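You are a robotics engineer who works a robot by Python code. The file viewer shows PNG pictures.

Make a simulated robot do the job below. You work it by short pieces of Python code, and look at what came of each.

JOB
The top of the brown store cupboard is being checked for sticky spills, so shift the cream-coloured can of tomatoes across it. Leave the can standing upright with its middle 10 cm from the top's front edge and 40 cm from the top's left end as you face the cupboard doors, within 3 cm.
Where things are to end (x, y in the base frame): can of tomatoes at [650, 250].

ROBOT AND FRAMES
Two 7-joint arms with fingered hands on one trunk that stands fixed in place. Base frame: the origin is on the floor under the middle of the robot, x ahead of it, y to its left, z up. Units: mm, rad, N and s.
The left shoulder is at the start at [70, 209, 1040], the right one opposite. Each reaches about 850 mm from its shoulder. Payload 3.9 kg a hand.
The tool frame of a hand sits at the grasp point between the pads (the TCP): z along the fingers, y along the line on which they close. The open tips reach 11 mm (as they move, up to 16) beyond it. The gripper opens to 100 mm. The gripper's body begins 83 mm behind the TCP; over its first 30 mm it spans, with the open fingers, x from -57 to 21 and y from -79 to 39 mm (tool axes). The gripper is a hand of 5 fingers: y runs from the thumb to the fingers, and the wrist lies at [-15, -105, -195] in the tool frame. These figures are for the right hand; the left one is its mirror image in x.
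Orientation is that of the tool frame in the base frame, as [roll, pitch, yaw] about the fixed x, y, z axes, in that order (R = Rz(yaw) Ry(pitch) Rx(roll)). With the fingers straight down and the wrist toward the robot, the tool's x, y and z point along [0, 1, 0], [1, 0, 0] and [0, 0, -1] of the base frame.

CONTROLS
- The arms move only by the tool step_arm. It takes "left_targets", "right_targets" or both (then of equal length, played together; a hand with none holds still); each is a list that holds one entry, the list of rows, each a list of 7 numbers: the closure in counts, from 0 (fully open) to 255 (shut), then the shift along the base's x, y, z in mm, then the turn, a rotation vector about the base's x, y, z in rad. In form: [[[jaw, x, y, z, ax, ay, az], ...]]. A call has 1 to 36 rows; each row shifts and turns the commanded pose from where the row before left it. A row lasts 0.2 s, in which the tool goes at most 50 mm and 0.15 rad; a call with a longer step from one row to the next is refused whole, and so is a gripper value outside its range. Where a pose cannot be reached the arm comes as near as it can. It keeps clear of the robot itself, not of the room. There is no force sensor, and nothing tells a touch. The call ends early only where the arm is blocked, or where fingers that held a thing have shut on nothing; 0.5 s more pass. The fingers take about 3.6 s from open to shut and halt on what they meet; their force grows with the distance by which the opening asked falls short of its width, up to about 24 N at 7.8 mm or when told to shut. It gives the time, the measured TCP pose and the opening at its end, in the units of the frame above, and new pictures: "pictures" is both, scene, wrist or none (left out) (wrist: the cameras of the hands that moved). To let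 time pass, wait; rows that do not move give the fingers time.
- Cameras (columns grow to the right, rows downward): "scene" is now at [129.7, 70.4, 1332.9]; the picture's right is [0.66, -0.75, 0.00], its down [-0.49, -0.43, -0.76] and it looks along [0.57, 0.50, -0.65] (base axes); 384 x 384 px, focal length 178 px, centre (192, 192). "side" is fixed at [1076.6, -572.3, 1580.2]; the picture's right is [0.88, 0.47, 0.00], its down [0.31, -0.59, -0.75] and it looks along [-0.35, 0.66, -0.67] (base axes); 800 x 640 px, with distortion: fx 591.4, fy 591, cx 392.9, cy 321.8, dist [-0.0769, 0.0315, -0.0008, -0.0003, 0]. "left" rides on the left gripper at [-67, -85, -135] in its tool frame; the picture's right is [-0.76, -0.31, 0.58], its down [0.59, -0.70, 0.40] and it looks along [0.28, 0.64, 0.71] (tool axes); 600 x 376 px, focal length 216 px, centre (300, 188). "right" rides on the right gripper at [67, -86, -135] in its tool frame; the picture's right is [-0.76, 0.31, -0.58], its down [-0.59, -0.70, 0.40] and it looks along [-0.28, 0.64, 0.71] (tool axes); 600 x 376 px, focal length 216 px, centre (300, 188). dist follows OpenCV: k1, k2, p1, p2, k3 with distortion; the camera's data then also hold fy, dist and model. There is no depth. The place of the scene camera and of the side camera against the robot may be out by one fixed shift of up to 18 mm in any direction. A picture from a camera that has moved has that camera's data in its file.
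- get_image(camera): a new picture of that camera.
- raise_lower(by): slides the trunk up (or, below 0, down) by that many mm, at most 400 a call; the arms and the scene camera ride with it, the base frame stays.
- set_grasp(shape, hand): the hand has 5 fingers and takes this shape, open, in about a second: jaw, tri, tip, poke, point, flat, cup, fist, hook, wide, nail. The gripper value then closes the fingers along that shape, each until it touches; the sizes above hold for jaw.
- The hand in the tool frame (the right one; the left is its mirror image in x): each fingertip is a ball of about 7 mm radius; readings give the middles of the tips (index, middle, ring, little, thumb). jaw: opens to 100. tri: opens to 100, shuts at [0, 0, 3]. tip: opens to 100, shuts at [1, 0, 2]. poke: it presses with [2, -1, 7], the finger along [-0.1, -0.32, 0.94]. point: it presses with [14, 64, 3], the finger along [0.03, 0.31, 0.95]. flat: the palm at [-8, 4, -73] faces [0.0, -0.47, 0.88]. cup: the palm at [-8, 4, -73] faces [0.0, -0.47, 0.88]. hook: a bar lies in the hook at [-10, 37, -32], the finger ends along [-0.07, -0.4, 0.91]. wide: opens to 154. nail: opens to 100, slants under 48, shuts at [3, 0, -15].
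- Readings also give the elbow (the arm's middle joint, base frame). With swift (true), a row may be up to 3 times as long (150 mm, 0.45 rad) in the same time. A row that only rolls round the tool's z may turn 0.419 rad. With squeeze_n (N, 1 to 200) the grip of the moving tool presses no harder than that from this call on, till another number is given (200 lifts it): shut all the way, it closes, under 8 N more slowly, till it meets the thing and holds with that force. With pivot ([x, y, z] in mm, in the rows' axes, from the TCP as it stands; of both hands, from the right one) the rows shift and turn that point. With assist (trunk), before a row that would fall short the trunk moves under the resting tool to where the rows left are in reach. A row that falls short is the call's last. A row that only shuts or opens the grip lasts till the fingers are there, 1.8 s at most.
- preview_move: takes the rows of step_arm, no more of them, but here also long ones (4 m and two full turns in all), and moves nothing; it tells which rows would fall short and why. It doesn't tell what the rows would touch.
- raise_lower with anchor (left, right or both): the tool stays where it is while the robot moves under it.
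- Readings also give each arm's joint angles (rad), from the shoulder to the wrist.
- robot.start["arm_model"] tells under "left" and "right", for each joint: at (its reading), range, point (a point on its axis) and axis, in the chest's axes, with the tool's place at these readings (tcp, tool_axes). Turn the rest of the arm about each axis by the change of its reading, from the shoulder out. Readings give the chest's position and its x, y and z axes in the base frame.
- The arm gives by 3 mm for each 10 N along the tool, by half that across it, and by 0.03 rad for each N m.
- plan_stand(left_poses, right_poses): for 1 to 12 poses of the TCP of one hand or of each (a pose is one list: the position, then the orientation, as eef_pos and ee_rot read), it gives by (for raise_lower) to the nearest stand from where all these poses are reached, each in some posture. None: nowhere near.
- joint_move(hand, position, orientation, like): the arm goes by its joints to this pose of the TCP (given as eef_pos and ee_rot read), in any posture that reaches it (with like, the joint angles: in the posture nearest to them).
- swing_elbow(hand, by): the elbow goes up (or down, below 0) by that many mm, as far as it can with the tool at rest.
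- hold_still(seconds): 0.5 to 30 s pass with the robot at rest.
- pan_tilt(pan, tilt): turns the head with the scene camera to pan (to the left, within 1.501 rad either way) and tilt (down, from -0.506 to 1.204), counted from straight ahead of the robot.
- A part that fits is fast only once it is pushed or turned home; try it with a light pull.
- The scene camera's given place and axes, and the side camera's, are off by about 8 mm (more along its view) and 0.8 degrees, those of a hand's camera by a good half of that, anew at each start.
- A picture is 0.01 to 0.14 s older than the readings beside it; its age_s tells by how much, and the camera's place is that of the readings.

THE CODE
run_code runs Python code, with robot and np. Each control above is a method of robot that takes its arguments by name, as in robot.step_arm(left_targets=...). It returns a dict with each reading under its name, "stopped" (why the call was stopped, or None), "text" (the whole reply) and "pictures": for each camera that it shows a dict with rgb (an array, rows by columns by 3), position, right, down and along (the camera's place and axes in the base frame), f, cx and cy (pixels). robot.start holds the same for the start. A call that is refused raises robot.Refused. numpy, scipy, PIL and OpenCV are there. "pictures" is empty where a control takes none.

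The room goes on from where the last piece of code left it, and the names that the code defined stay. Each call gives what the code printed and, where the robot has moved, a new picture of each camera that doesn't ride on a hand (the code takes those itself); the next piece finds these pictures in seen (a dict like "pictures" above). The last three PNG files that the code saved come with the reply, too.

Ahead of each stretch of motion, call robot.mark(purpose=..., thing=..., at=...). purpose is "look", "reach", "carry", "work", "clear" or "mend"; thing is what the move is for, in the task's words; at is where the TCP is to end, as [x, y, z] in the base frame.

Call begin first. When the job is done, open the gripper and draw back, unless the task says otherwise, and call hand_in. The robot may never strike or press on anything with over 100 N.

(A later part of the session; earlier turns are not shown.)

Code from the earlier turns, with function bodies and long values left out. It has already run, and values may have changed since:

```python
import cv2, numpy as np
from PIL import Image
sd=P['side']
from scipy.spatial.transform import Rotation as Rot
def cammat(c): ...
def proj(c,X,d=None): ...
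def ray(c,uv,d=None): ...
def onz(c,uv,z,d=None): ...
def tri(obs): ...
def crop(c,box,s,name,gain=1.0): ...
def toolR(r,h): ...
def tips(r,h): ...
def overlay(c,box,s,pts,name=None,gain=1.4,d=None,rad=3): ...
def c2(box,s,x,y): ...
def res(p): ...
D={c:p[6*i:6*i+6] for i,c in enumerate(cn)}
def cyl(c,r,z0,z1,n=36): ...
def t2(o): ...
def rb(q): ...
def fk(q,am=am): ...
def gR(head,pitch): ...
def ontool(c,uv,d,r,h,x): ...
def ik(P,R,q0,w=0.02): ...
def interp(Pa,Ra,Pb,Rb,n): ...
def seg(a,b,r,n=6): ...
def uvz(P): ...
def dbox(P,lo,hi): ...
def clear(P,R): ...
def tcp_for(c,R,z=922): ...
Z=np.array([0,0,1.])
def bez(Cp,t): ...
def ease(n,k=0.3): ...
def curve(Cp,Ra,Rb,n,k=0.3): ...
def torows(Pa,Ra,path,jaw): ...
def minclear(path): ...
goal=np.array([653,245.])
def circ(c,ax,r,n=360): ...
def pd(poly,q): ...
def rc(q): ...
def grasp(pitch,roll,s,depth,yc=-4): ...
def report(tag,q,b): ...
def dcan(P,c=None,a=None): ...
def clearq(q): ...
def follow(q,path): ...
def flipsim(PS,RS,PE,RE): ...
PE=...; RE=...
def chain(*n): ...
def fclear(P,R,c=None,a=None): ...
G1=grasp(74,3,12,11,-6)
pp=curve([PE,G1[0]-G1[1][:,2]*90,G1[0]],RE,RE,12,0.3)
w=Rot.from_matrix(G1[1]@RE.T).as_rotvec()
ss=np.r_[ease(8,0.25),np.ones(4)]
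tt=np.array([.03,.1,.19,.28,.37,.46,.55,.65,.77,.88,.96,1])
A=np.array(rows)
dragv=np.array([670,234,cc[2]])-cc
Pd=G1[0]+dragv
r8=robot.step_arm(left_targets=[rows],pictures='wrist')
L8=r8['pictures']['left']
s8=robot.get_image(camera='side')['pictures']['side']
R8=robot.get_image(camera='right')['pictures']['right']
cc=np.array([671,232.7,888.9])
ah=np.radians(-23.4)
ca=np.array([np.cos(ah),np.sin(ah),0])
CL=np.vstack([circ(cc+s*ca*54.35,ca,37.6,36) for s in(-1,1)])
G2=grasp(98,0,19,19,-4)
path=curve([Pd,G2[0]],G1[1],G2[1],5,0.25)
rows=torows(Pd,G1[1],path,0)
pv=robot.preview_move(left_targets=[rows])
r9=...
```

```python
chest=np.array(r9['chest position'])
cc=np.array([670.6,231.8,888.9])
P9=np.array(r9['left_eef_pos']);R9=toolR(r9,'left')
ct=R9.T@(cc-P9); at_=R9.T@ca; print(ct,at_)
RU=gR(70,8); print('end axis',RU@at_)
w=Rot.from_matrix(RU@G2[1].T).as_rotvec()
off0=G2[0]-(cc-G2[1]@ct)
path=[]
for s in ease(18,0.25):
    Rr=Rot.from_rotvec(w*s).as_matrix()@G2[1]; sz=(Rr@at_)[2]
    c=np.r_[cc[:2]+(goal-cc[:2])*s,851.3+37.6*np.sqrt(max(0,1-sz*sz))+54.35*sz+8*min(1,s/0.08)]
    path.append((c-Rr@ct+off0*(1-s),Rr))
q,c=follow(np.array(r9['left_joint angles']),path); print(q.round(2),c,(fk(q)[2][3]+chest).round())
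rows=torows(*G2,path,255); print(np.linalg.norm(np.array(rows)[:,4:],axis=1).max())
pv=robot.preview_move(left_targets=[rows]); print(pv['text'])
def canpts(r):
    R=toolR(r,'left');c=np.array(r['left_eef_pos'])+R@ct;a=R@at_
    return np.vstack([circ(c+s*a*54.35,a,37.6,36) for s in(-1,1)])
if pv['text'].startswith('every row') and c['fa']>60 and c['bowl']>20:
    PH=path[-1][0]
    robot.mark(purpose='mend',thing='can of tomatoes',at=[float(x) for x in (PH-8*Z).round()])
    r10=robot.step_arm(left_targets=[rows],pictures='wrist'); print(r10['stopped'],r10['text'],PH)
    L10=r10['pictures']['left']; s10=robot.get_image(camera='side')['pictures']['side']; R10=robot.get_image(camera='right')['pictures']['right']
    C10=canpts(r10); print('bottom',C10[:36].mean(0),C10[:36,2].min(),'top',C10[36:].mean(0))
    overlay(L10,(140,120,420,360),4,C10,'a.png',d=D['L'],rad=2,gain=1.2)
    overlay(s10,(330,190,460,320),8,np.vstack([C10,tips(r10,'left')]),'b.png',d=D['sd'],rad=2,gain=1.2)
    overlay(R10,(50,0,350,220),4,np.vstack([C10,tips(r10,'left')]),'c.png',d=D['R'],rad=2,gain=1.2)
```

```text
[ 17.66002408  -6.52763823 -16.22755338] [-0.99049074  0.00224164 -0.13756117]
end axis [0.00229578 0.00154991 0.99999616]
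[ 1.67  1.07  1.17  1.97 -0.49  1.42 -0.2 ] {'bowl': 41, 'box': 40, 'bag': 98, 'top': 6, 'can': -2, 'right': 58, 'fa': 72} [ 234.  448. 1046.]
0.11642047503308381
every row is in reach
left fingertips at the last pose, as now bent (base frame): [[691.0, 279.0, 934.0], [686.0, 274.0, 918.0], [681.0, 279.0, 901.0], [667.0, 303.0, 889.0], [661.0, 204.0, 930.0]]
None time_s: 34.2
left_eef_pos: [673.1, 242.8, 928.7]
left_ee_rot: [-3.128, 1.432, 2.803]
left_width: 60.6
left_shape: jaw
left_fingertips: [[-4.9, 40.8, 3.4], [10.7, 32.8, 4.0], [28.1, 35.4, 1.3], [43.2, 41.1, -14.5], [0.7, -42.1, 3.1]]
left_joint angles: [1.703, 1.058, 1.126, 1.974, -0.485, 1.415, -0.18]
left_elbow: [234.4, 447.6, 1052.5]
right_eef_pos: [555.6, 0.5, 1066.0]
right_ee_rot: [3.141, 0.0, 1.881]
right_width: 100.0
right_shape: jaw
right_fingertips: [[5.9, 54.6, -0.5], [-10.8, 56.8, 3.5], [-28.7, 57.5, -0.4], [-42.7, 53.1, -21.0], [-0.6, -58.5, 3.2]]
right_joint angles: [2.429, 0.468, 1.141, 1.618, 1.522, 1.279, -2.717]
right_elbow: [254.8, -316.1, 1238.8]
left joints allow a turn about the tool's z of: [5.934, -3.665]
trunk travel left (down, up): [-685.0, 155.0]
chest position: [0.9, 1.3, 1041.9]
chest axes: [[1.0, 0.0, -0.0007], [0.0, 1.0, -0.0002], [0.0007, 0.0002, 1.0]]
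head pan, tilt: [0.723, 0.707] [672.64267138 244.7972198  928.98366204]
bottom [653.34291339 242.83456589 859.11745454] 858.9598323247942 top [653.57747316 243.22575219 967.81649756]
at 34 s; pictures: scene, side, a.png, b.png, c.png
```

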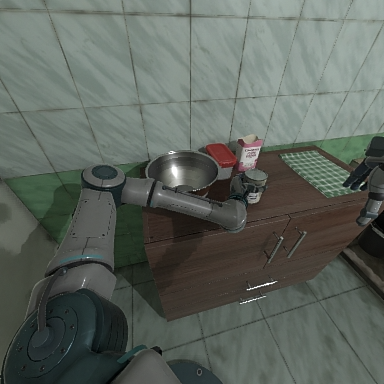

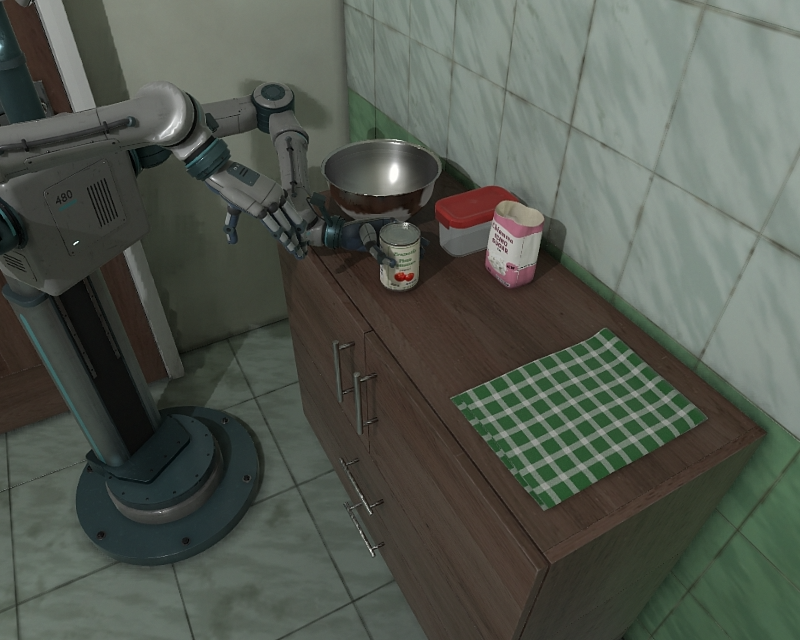

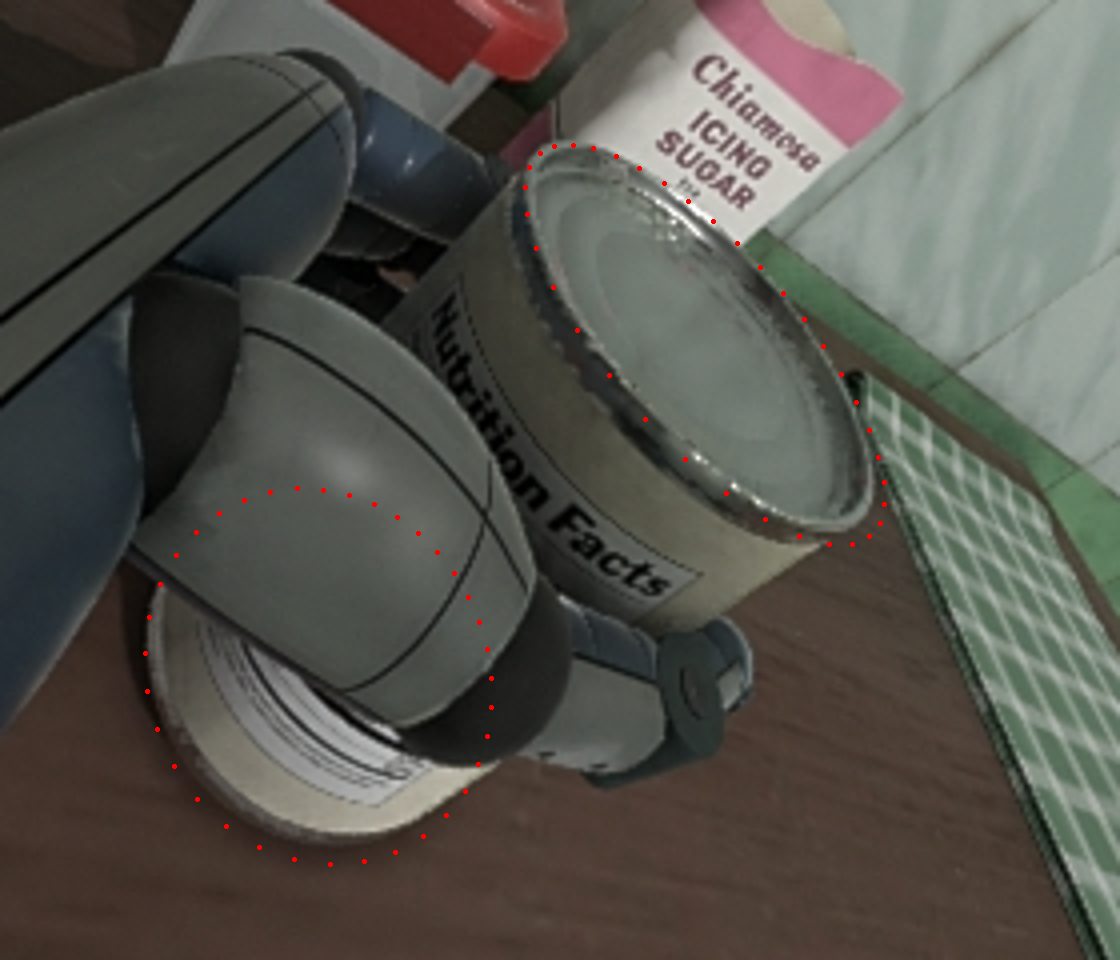

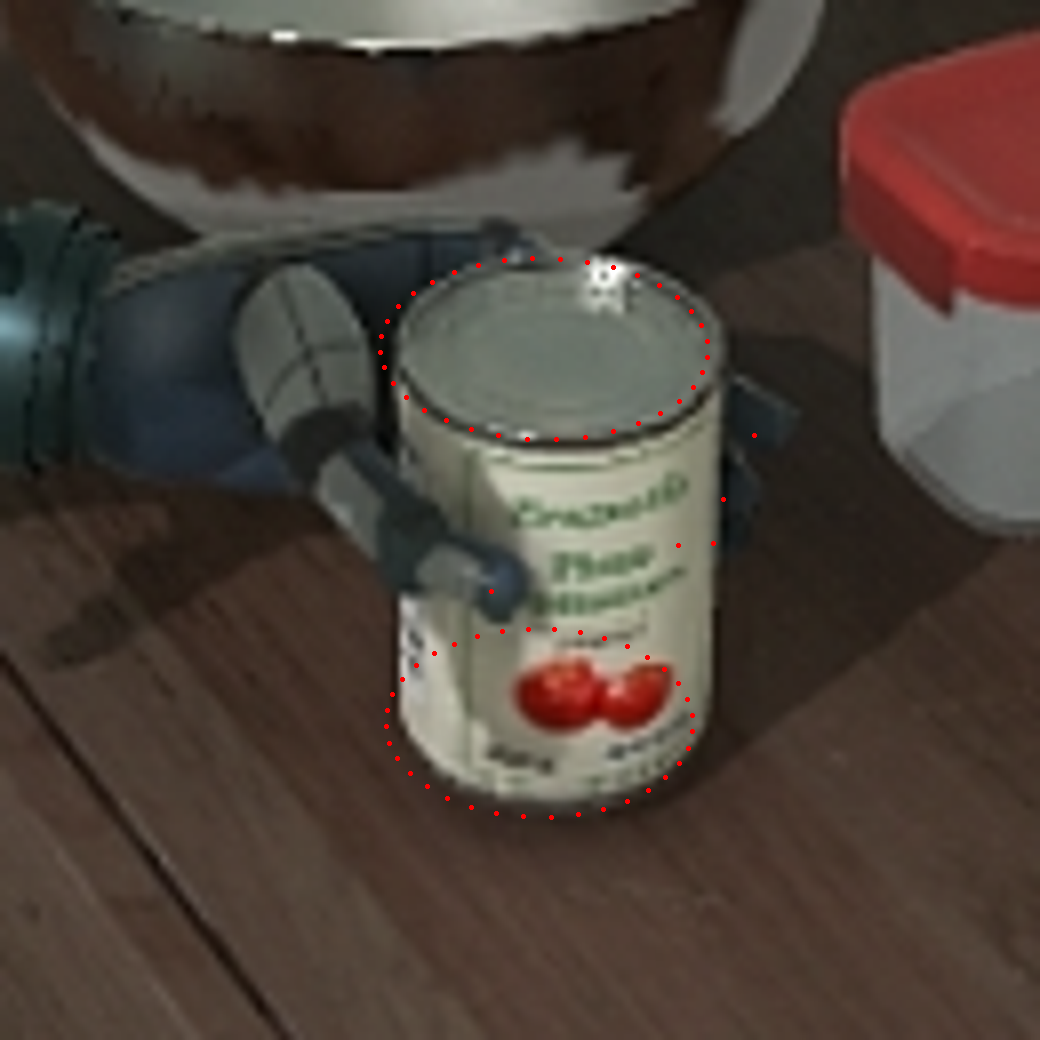

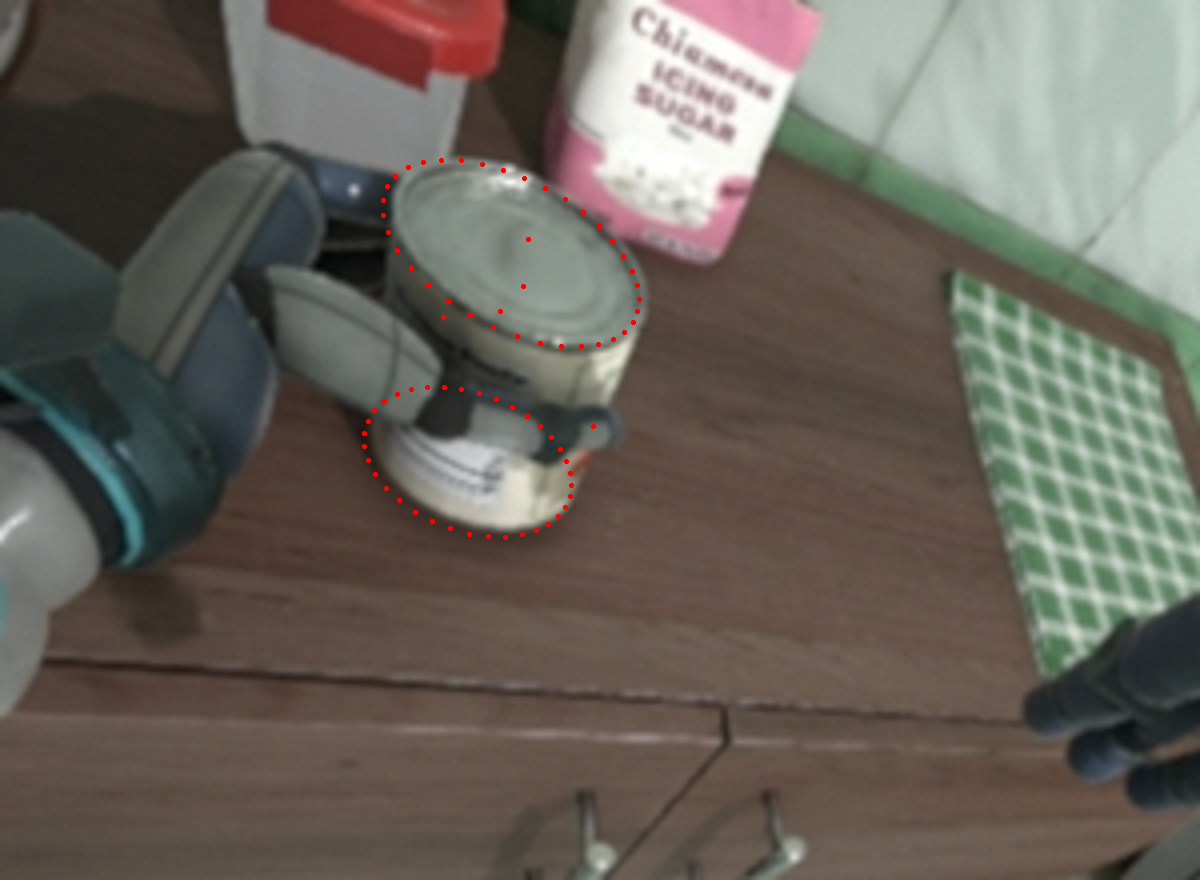

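```python
chest=np.array(r10['chest position'])
PD=PH+np.array([-2,1,-9.])
cc=np.array([653,245.5,905.5]); ca=Z.copy()
fU=np.array([np.sin(np.radians(70)),-np.cos(np.radians(70)),0])
PX=PD-70*fU+150*Z-10*RU[:,1]
back=curve([PD,PD-30*fU+15*Z,PD-35*fU+90*Z,PX],RU,RU,9,0.3)
q,c=follow(np.array(r10['left_joint angles']),back); print(q.round(2),c)
fc=[fclear(*b) for b in back]; fm={k:min(x[k] for x in fc) for k in fc[0]}; print(fm)
rows=torows(PH,RU,curve([PH,PD],RU,RU,3),255); rb_=torows(PD,RU,back,0)
pv=robot.preview_move(left_targets=[rows+rb_]); print(pv['text'])
robot.mark(purpose='carry',thing='can of tomatoes',at=[float(x) for x in PD.round()])
r11=robot.step_arm(left_targets=[rows]); print(r11['stopped'],r11['left_eef_pos'],r11['left_width'])
robot.mark(purpose='clear',thing='can of tomatoes',at=[float(x) for x in PX.round()])
r12=robot.step_arm(left_targets=[[[0,0,0,0,0,0,0]]]); print(r12['stopped'],r12['left_eef_pos'],r12['left_width'])
if r12['left_width']>95 and pv['text'].startswith('every row') and c['bowl']>15 and c['fa']>58 and min(fm.values())>1:
    r13=robot.step_arm(left_targets=[rb_],pictures='wrist'); print(r13['stopped'],r13['text'])
    L13=r13['pictures']['left']; s13=robot.get_image(camera='side')['pictures']['side']; R13=robot.get_image(camera='right')['pictures']['right']
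    CG=cyl((650,250),37.6,851,959.7)
    overlay(L13,(0,0,600,376),2,CG,'a.png',d=D['L'],rad=2,gain=1.2)
    overlay(s13,(330,190,460,320),8,CG,'b.png',d=D['sd'],rad=2,gain=1.2)
    overlay(R13,(50,0,350,220),4,CG,'c.png',d=D['R'],rad=2,gain=1.2)
```

```text
[ 1.99  1.34  1.27  2.29 -0.16  1.48 -0.57] {'bowl': -1, 'box': 42, 'bag': 102, 'top': 22, 'can': -2, 'right': 120, 'fa': 73}
{'index': 7.4, 'middle': 9.7, 'ring': 11.9, 'little': 12.9, 'thumb': 5.9, 'table': 25.4}
every row is in reach
left fingertips at the last pose, as now bent (base frame): [[620.0, 297.0, 1074.0], [615.0, 290.0, 1058.0], [611.0, 294.0, 1042.0], [596.0, 306.0, 1029.0], [590.0, 219.0, 1069.0]]
None [670.8, 245.0, 922.1] 59.9
None [670.7, 245.6, 920.1] 98.6
at 36 s; pictures: scene, side
```

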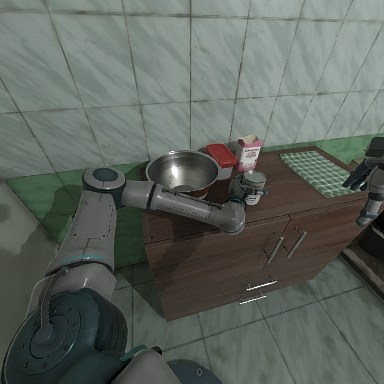

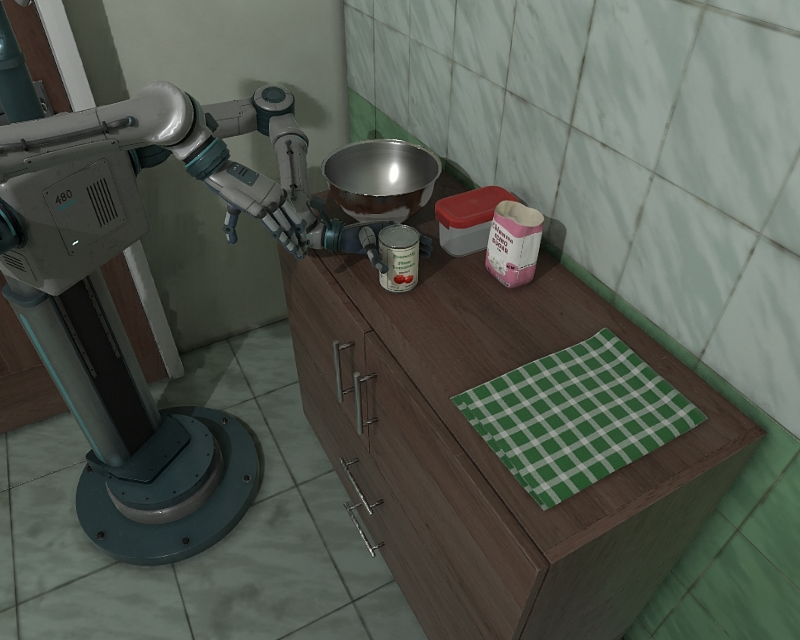

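```python
PX=PD-35*fU+160*Z-25*RU[:,1]
back=curve([PD,PD-18*fU+20*Z,PD-5*fU+115*Z,PX],RU,RU,9,0.3)
q,c=follow(np.array(r12['left_joint angles']),back); print(q.round(2),c)
fc=[fclear(*b) for b in back]; fm={k:min(x[k] for x in fc) for k in fc[0]}; print(fm)
rb_=torows(PD,RU,back,0)
pv=robot.preview_move(left_targets=[rb_]); print(pv['text'])
if pv['text'].startswith('every row') and c['bowl']>12 and c['fa']>58 and min(fm.values())>1:
    robot.mark(purpose='clear',thing='can of tomatoes',at=[float(x) for x in PX.round()])
    r13=robot.step_arm(left_targets=[rb_],pictures='wrist'); print(r13['stopped'],r13['text'])
    L13=r13['pictures']['left']; s13=robot.get_image(camera='side')['pictures']['side']; R13=robot.get_image(camera='right')['pictures']['right']
    CG=cyl((650,250),37.6,851,959.7)
    Image.fromarray(np.clip(np.abs(s13['rgb'].astype(float)-sd['rgb'])*3,0,255).astype(np.uint8)).save('a.png')
    overlay(s13,(330,190,460,320),8,CG,'b.png',d=D['sd'],rad=2,gain=1.2)
    overlay(R13,(50,0,350,220),4,CG,'c.png',d=D['R'],rad=2,gain=1.2)
```

```text
[ 1.96  1.19  1.31  2.19 -0.15  1.53 -0.57] {'bowl': 20, 'box': 41, 'bag': 101, 'top': 23, 'can': -2, 'right': 95, 'fa': 73}
{'index': 6.9, 'middle': 9.1, 'ring': 11.4, 'little': 12.0, 'thumb': 5.0, 'table': 27.0}
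every row is in reach
left fingertips at the last pose, as now bent (base frame): [[650.0, 286.0, 1087.0], [651.0, 287.0, 1068.0], [646.0, 289.0, 1052.0], [623.0, 294.0, 1040.0], [612.0, 178.0, 1080.0]]
None time_s: 38.6
left_eef_pos: [628.8, 234.1, 1079.7]
left_ee_rot: [3.137, 1.428, 2.785]
left_width: 98.6
left_shape: jaw
left_fingertips: [[-6.9, 55.4, 0.3], [11.1, 57.1, 4.3], [27.9, 57.9, -0.1], [42.8, 53.8, -20.6], [-0.1, -57.9, 2.9]]
left_joint angles: [1.997, 1.185, 1.269, 2.183, -0.143, 1.511, -0.55]
left_elbow: [198.1, 465.7, 1086.9]
right_eef_pos: [555.6, 0.1, 1065.5]
right_ee_rot: [3.141, 0.0, 1.881]
right_width: 100.0
right_shape: jaw
right_fingertips: [[5.9, 54.6, -0.5], [-10.8, 56.8, 3.5], [-28.7, 57.5, -0.4], [-42.7, 53.1, -21.0], [-0.6, -58.5, 3.2]]
right_joint angles: [2.428, 0.468, 1.141, 1.618, 1.52, 1.278, -2.716]
right_elbow: [257.8, -317.2, 1239.0]
left joints allow a turn about the tool's z of: [5.061, -3.665]
trunk travel left (down, up): [-685.0, 155.0]
chest position: [-0.4, -0.3, 1043.3]
chest axes: [[1.0, 0.0, 0.0], [0.0, 1.0, 0.0], [0.0, 0.0, 1.0]]
head pan, tilt: [0.723, 0.707]
at 39 s; pictures: scene, side, a.png, b.png, c.png
```

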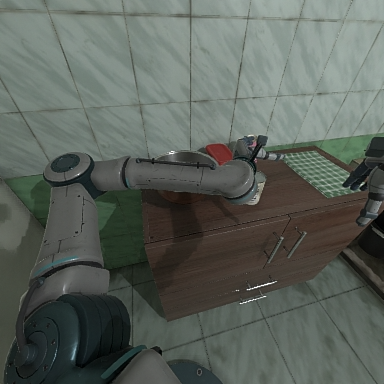

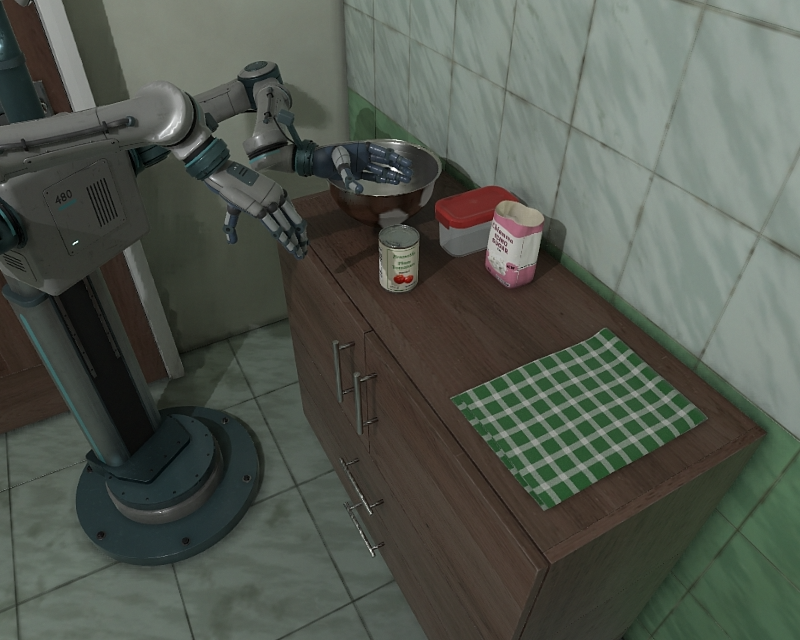

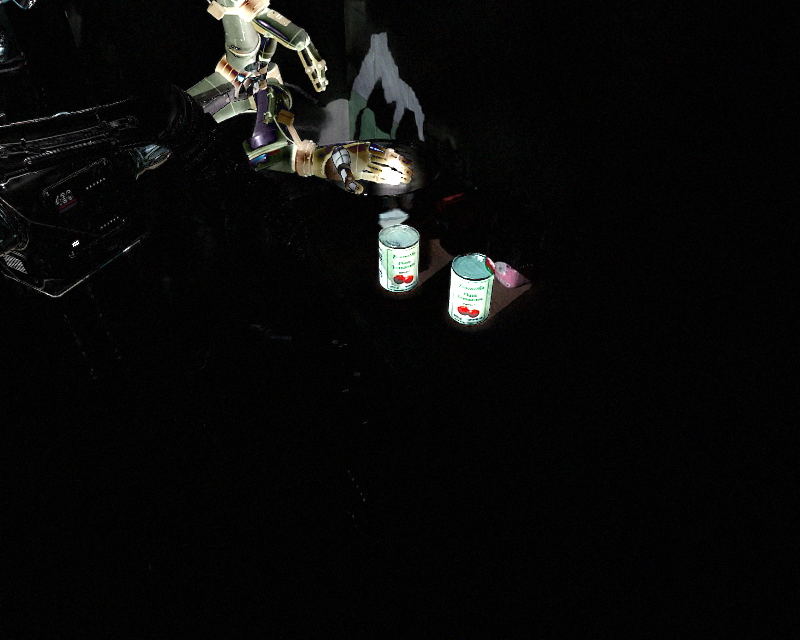

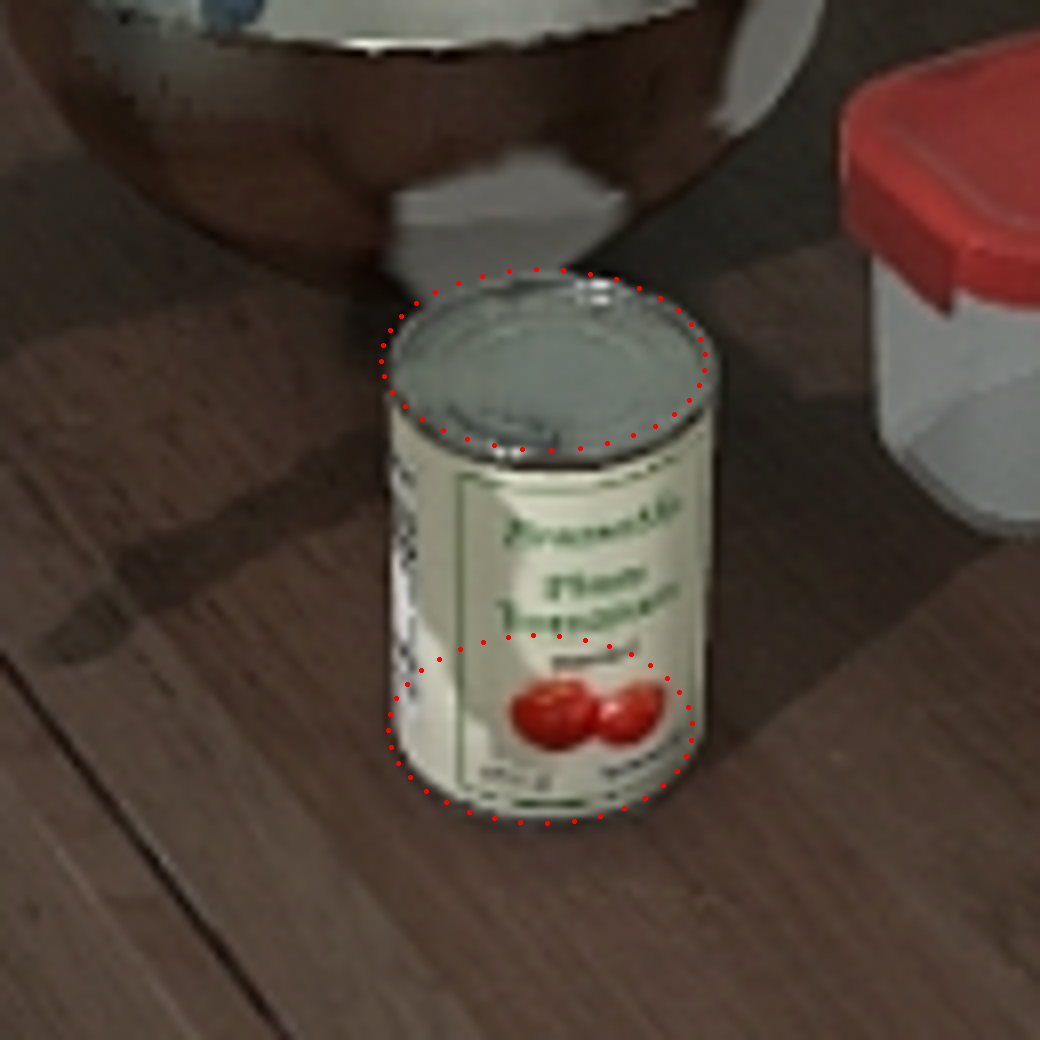

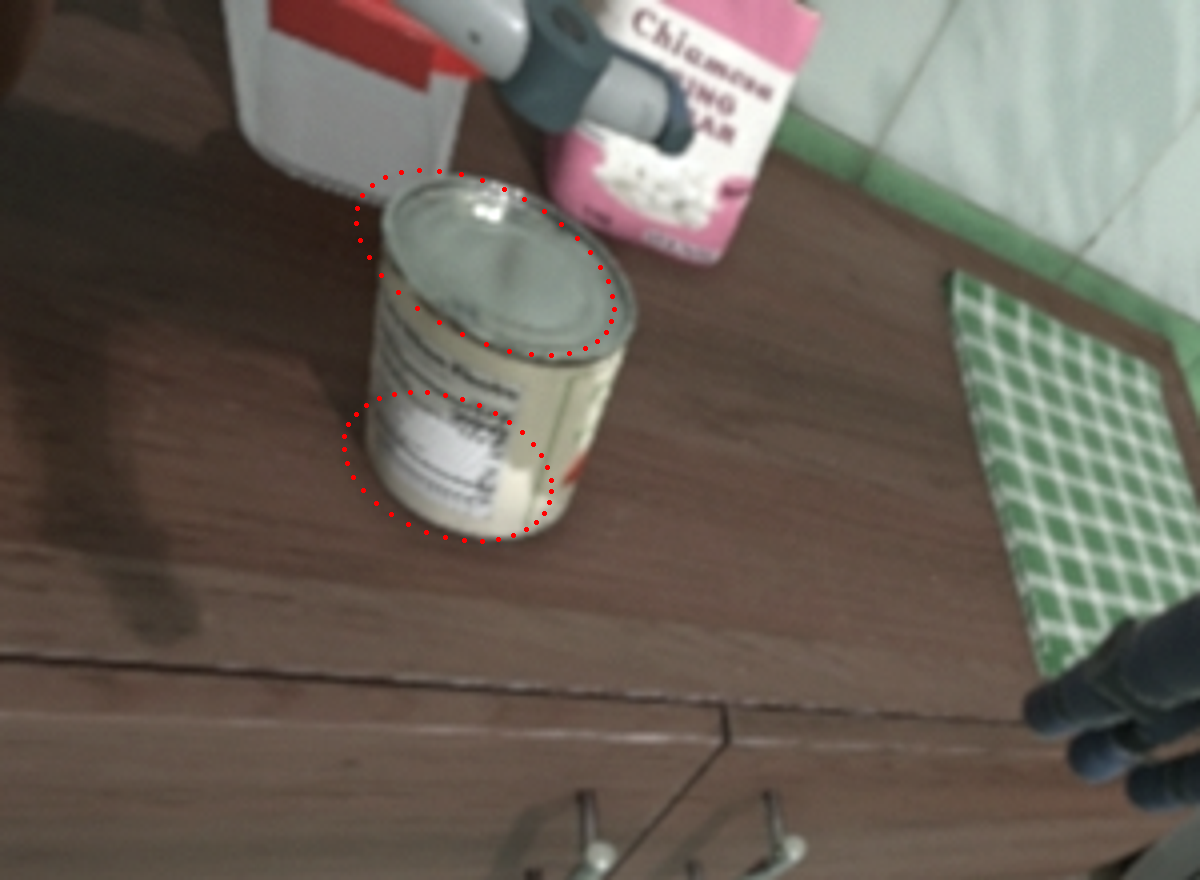

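```python
Pf=tri([(s13,c2((330,190),8,553,370),D['sd']),(R13,c2((50,0),4,510,270),D['R'])])
print(Pf.round(1),'from left end, from front edge',uvz(Pf)[:2].round(1),'off goal',np.linalg.norm(Pf[:2]-[650,250]).round(1))
print(fclear(np.array(r13['left_eef_pos']),toolR(r13,'left')))
```

```text
[653.7 247.6 958.8] from left end, from front edge [398.7 105.5] off goal 4.4
{'index': 118.8, 'middle': 100.9, 'ring': 86.2, 'little': 76.2, 'thumb': 118.7, 'table': 182.7}
at 39 s; pictures: none, as the robot has not moved
```

Request:
hand_in()

```text
Handed in.
```

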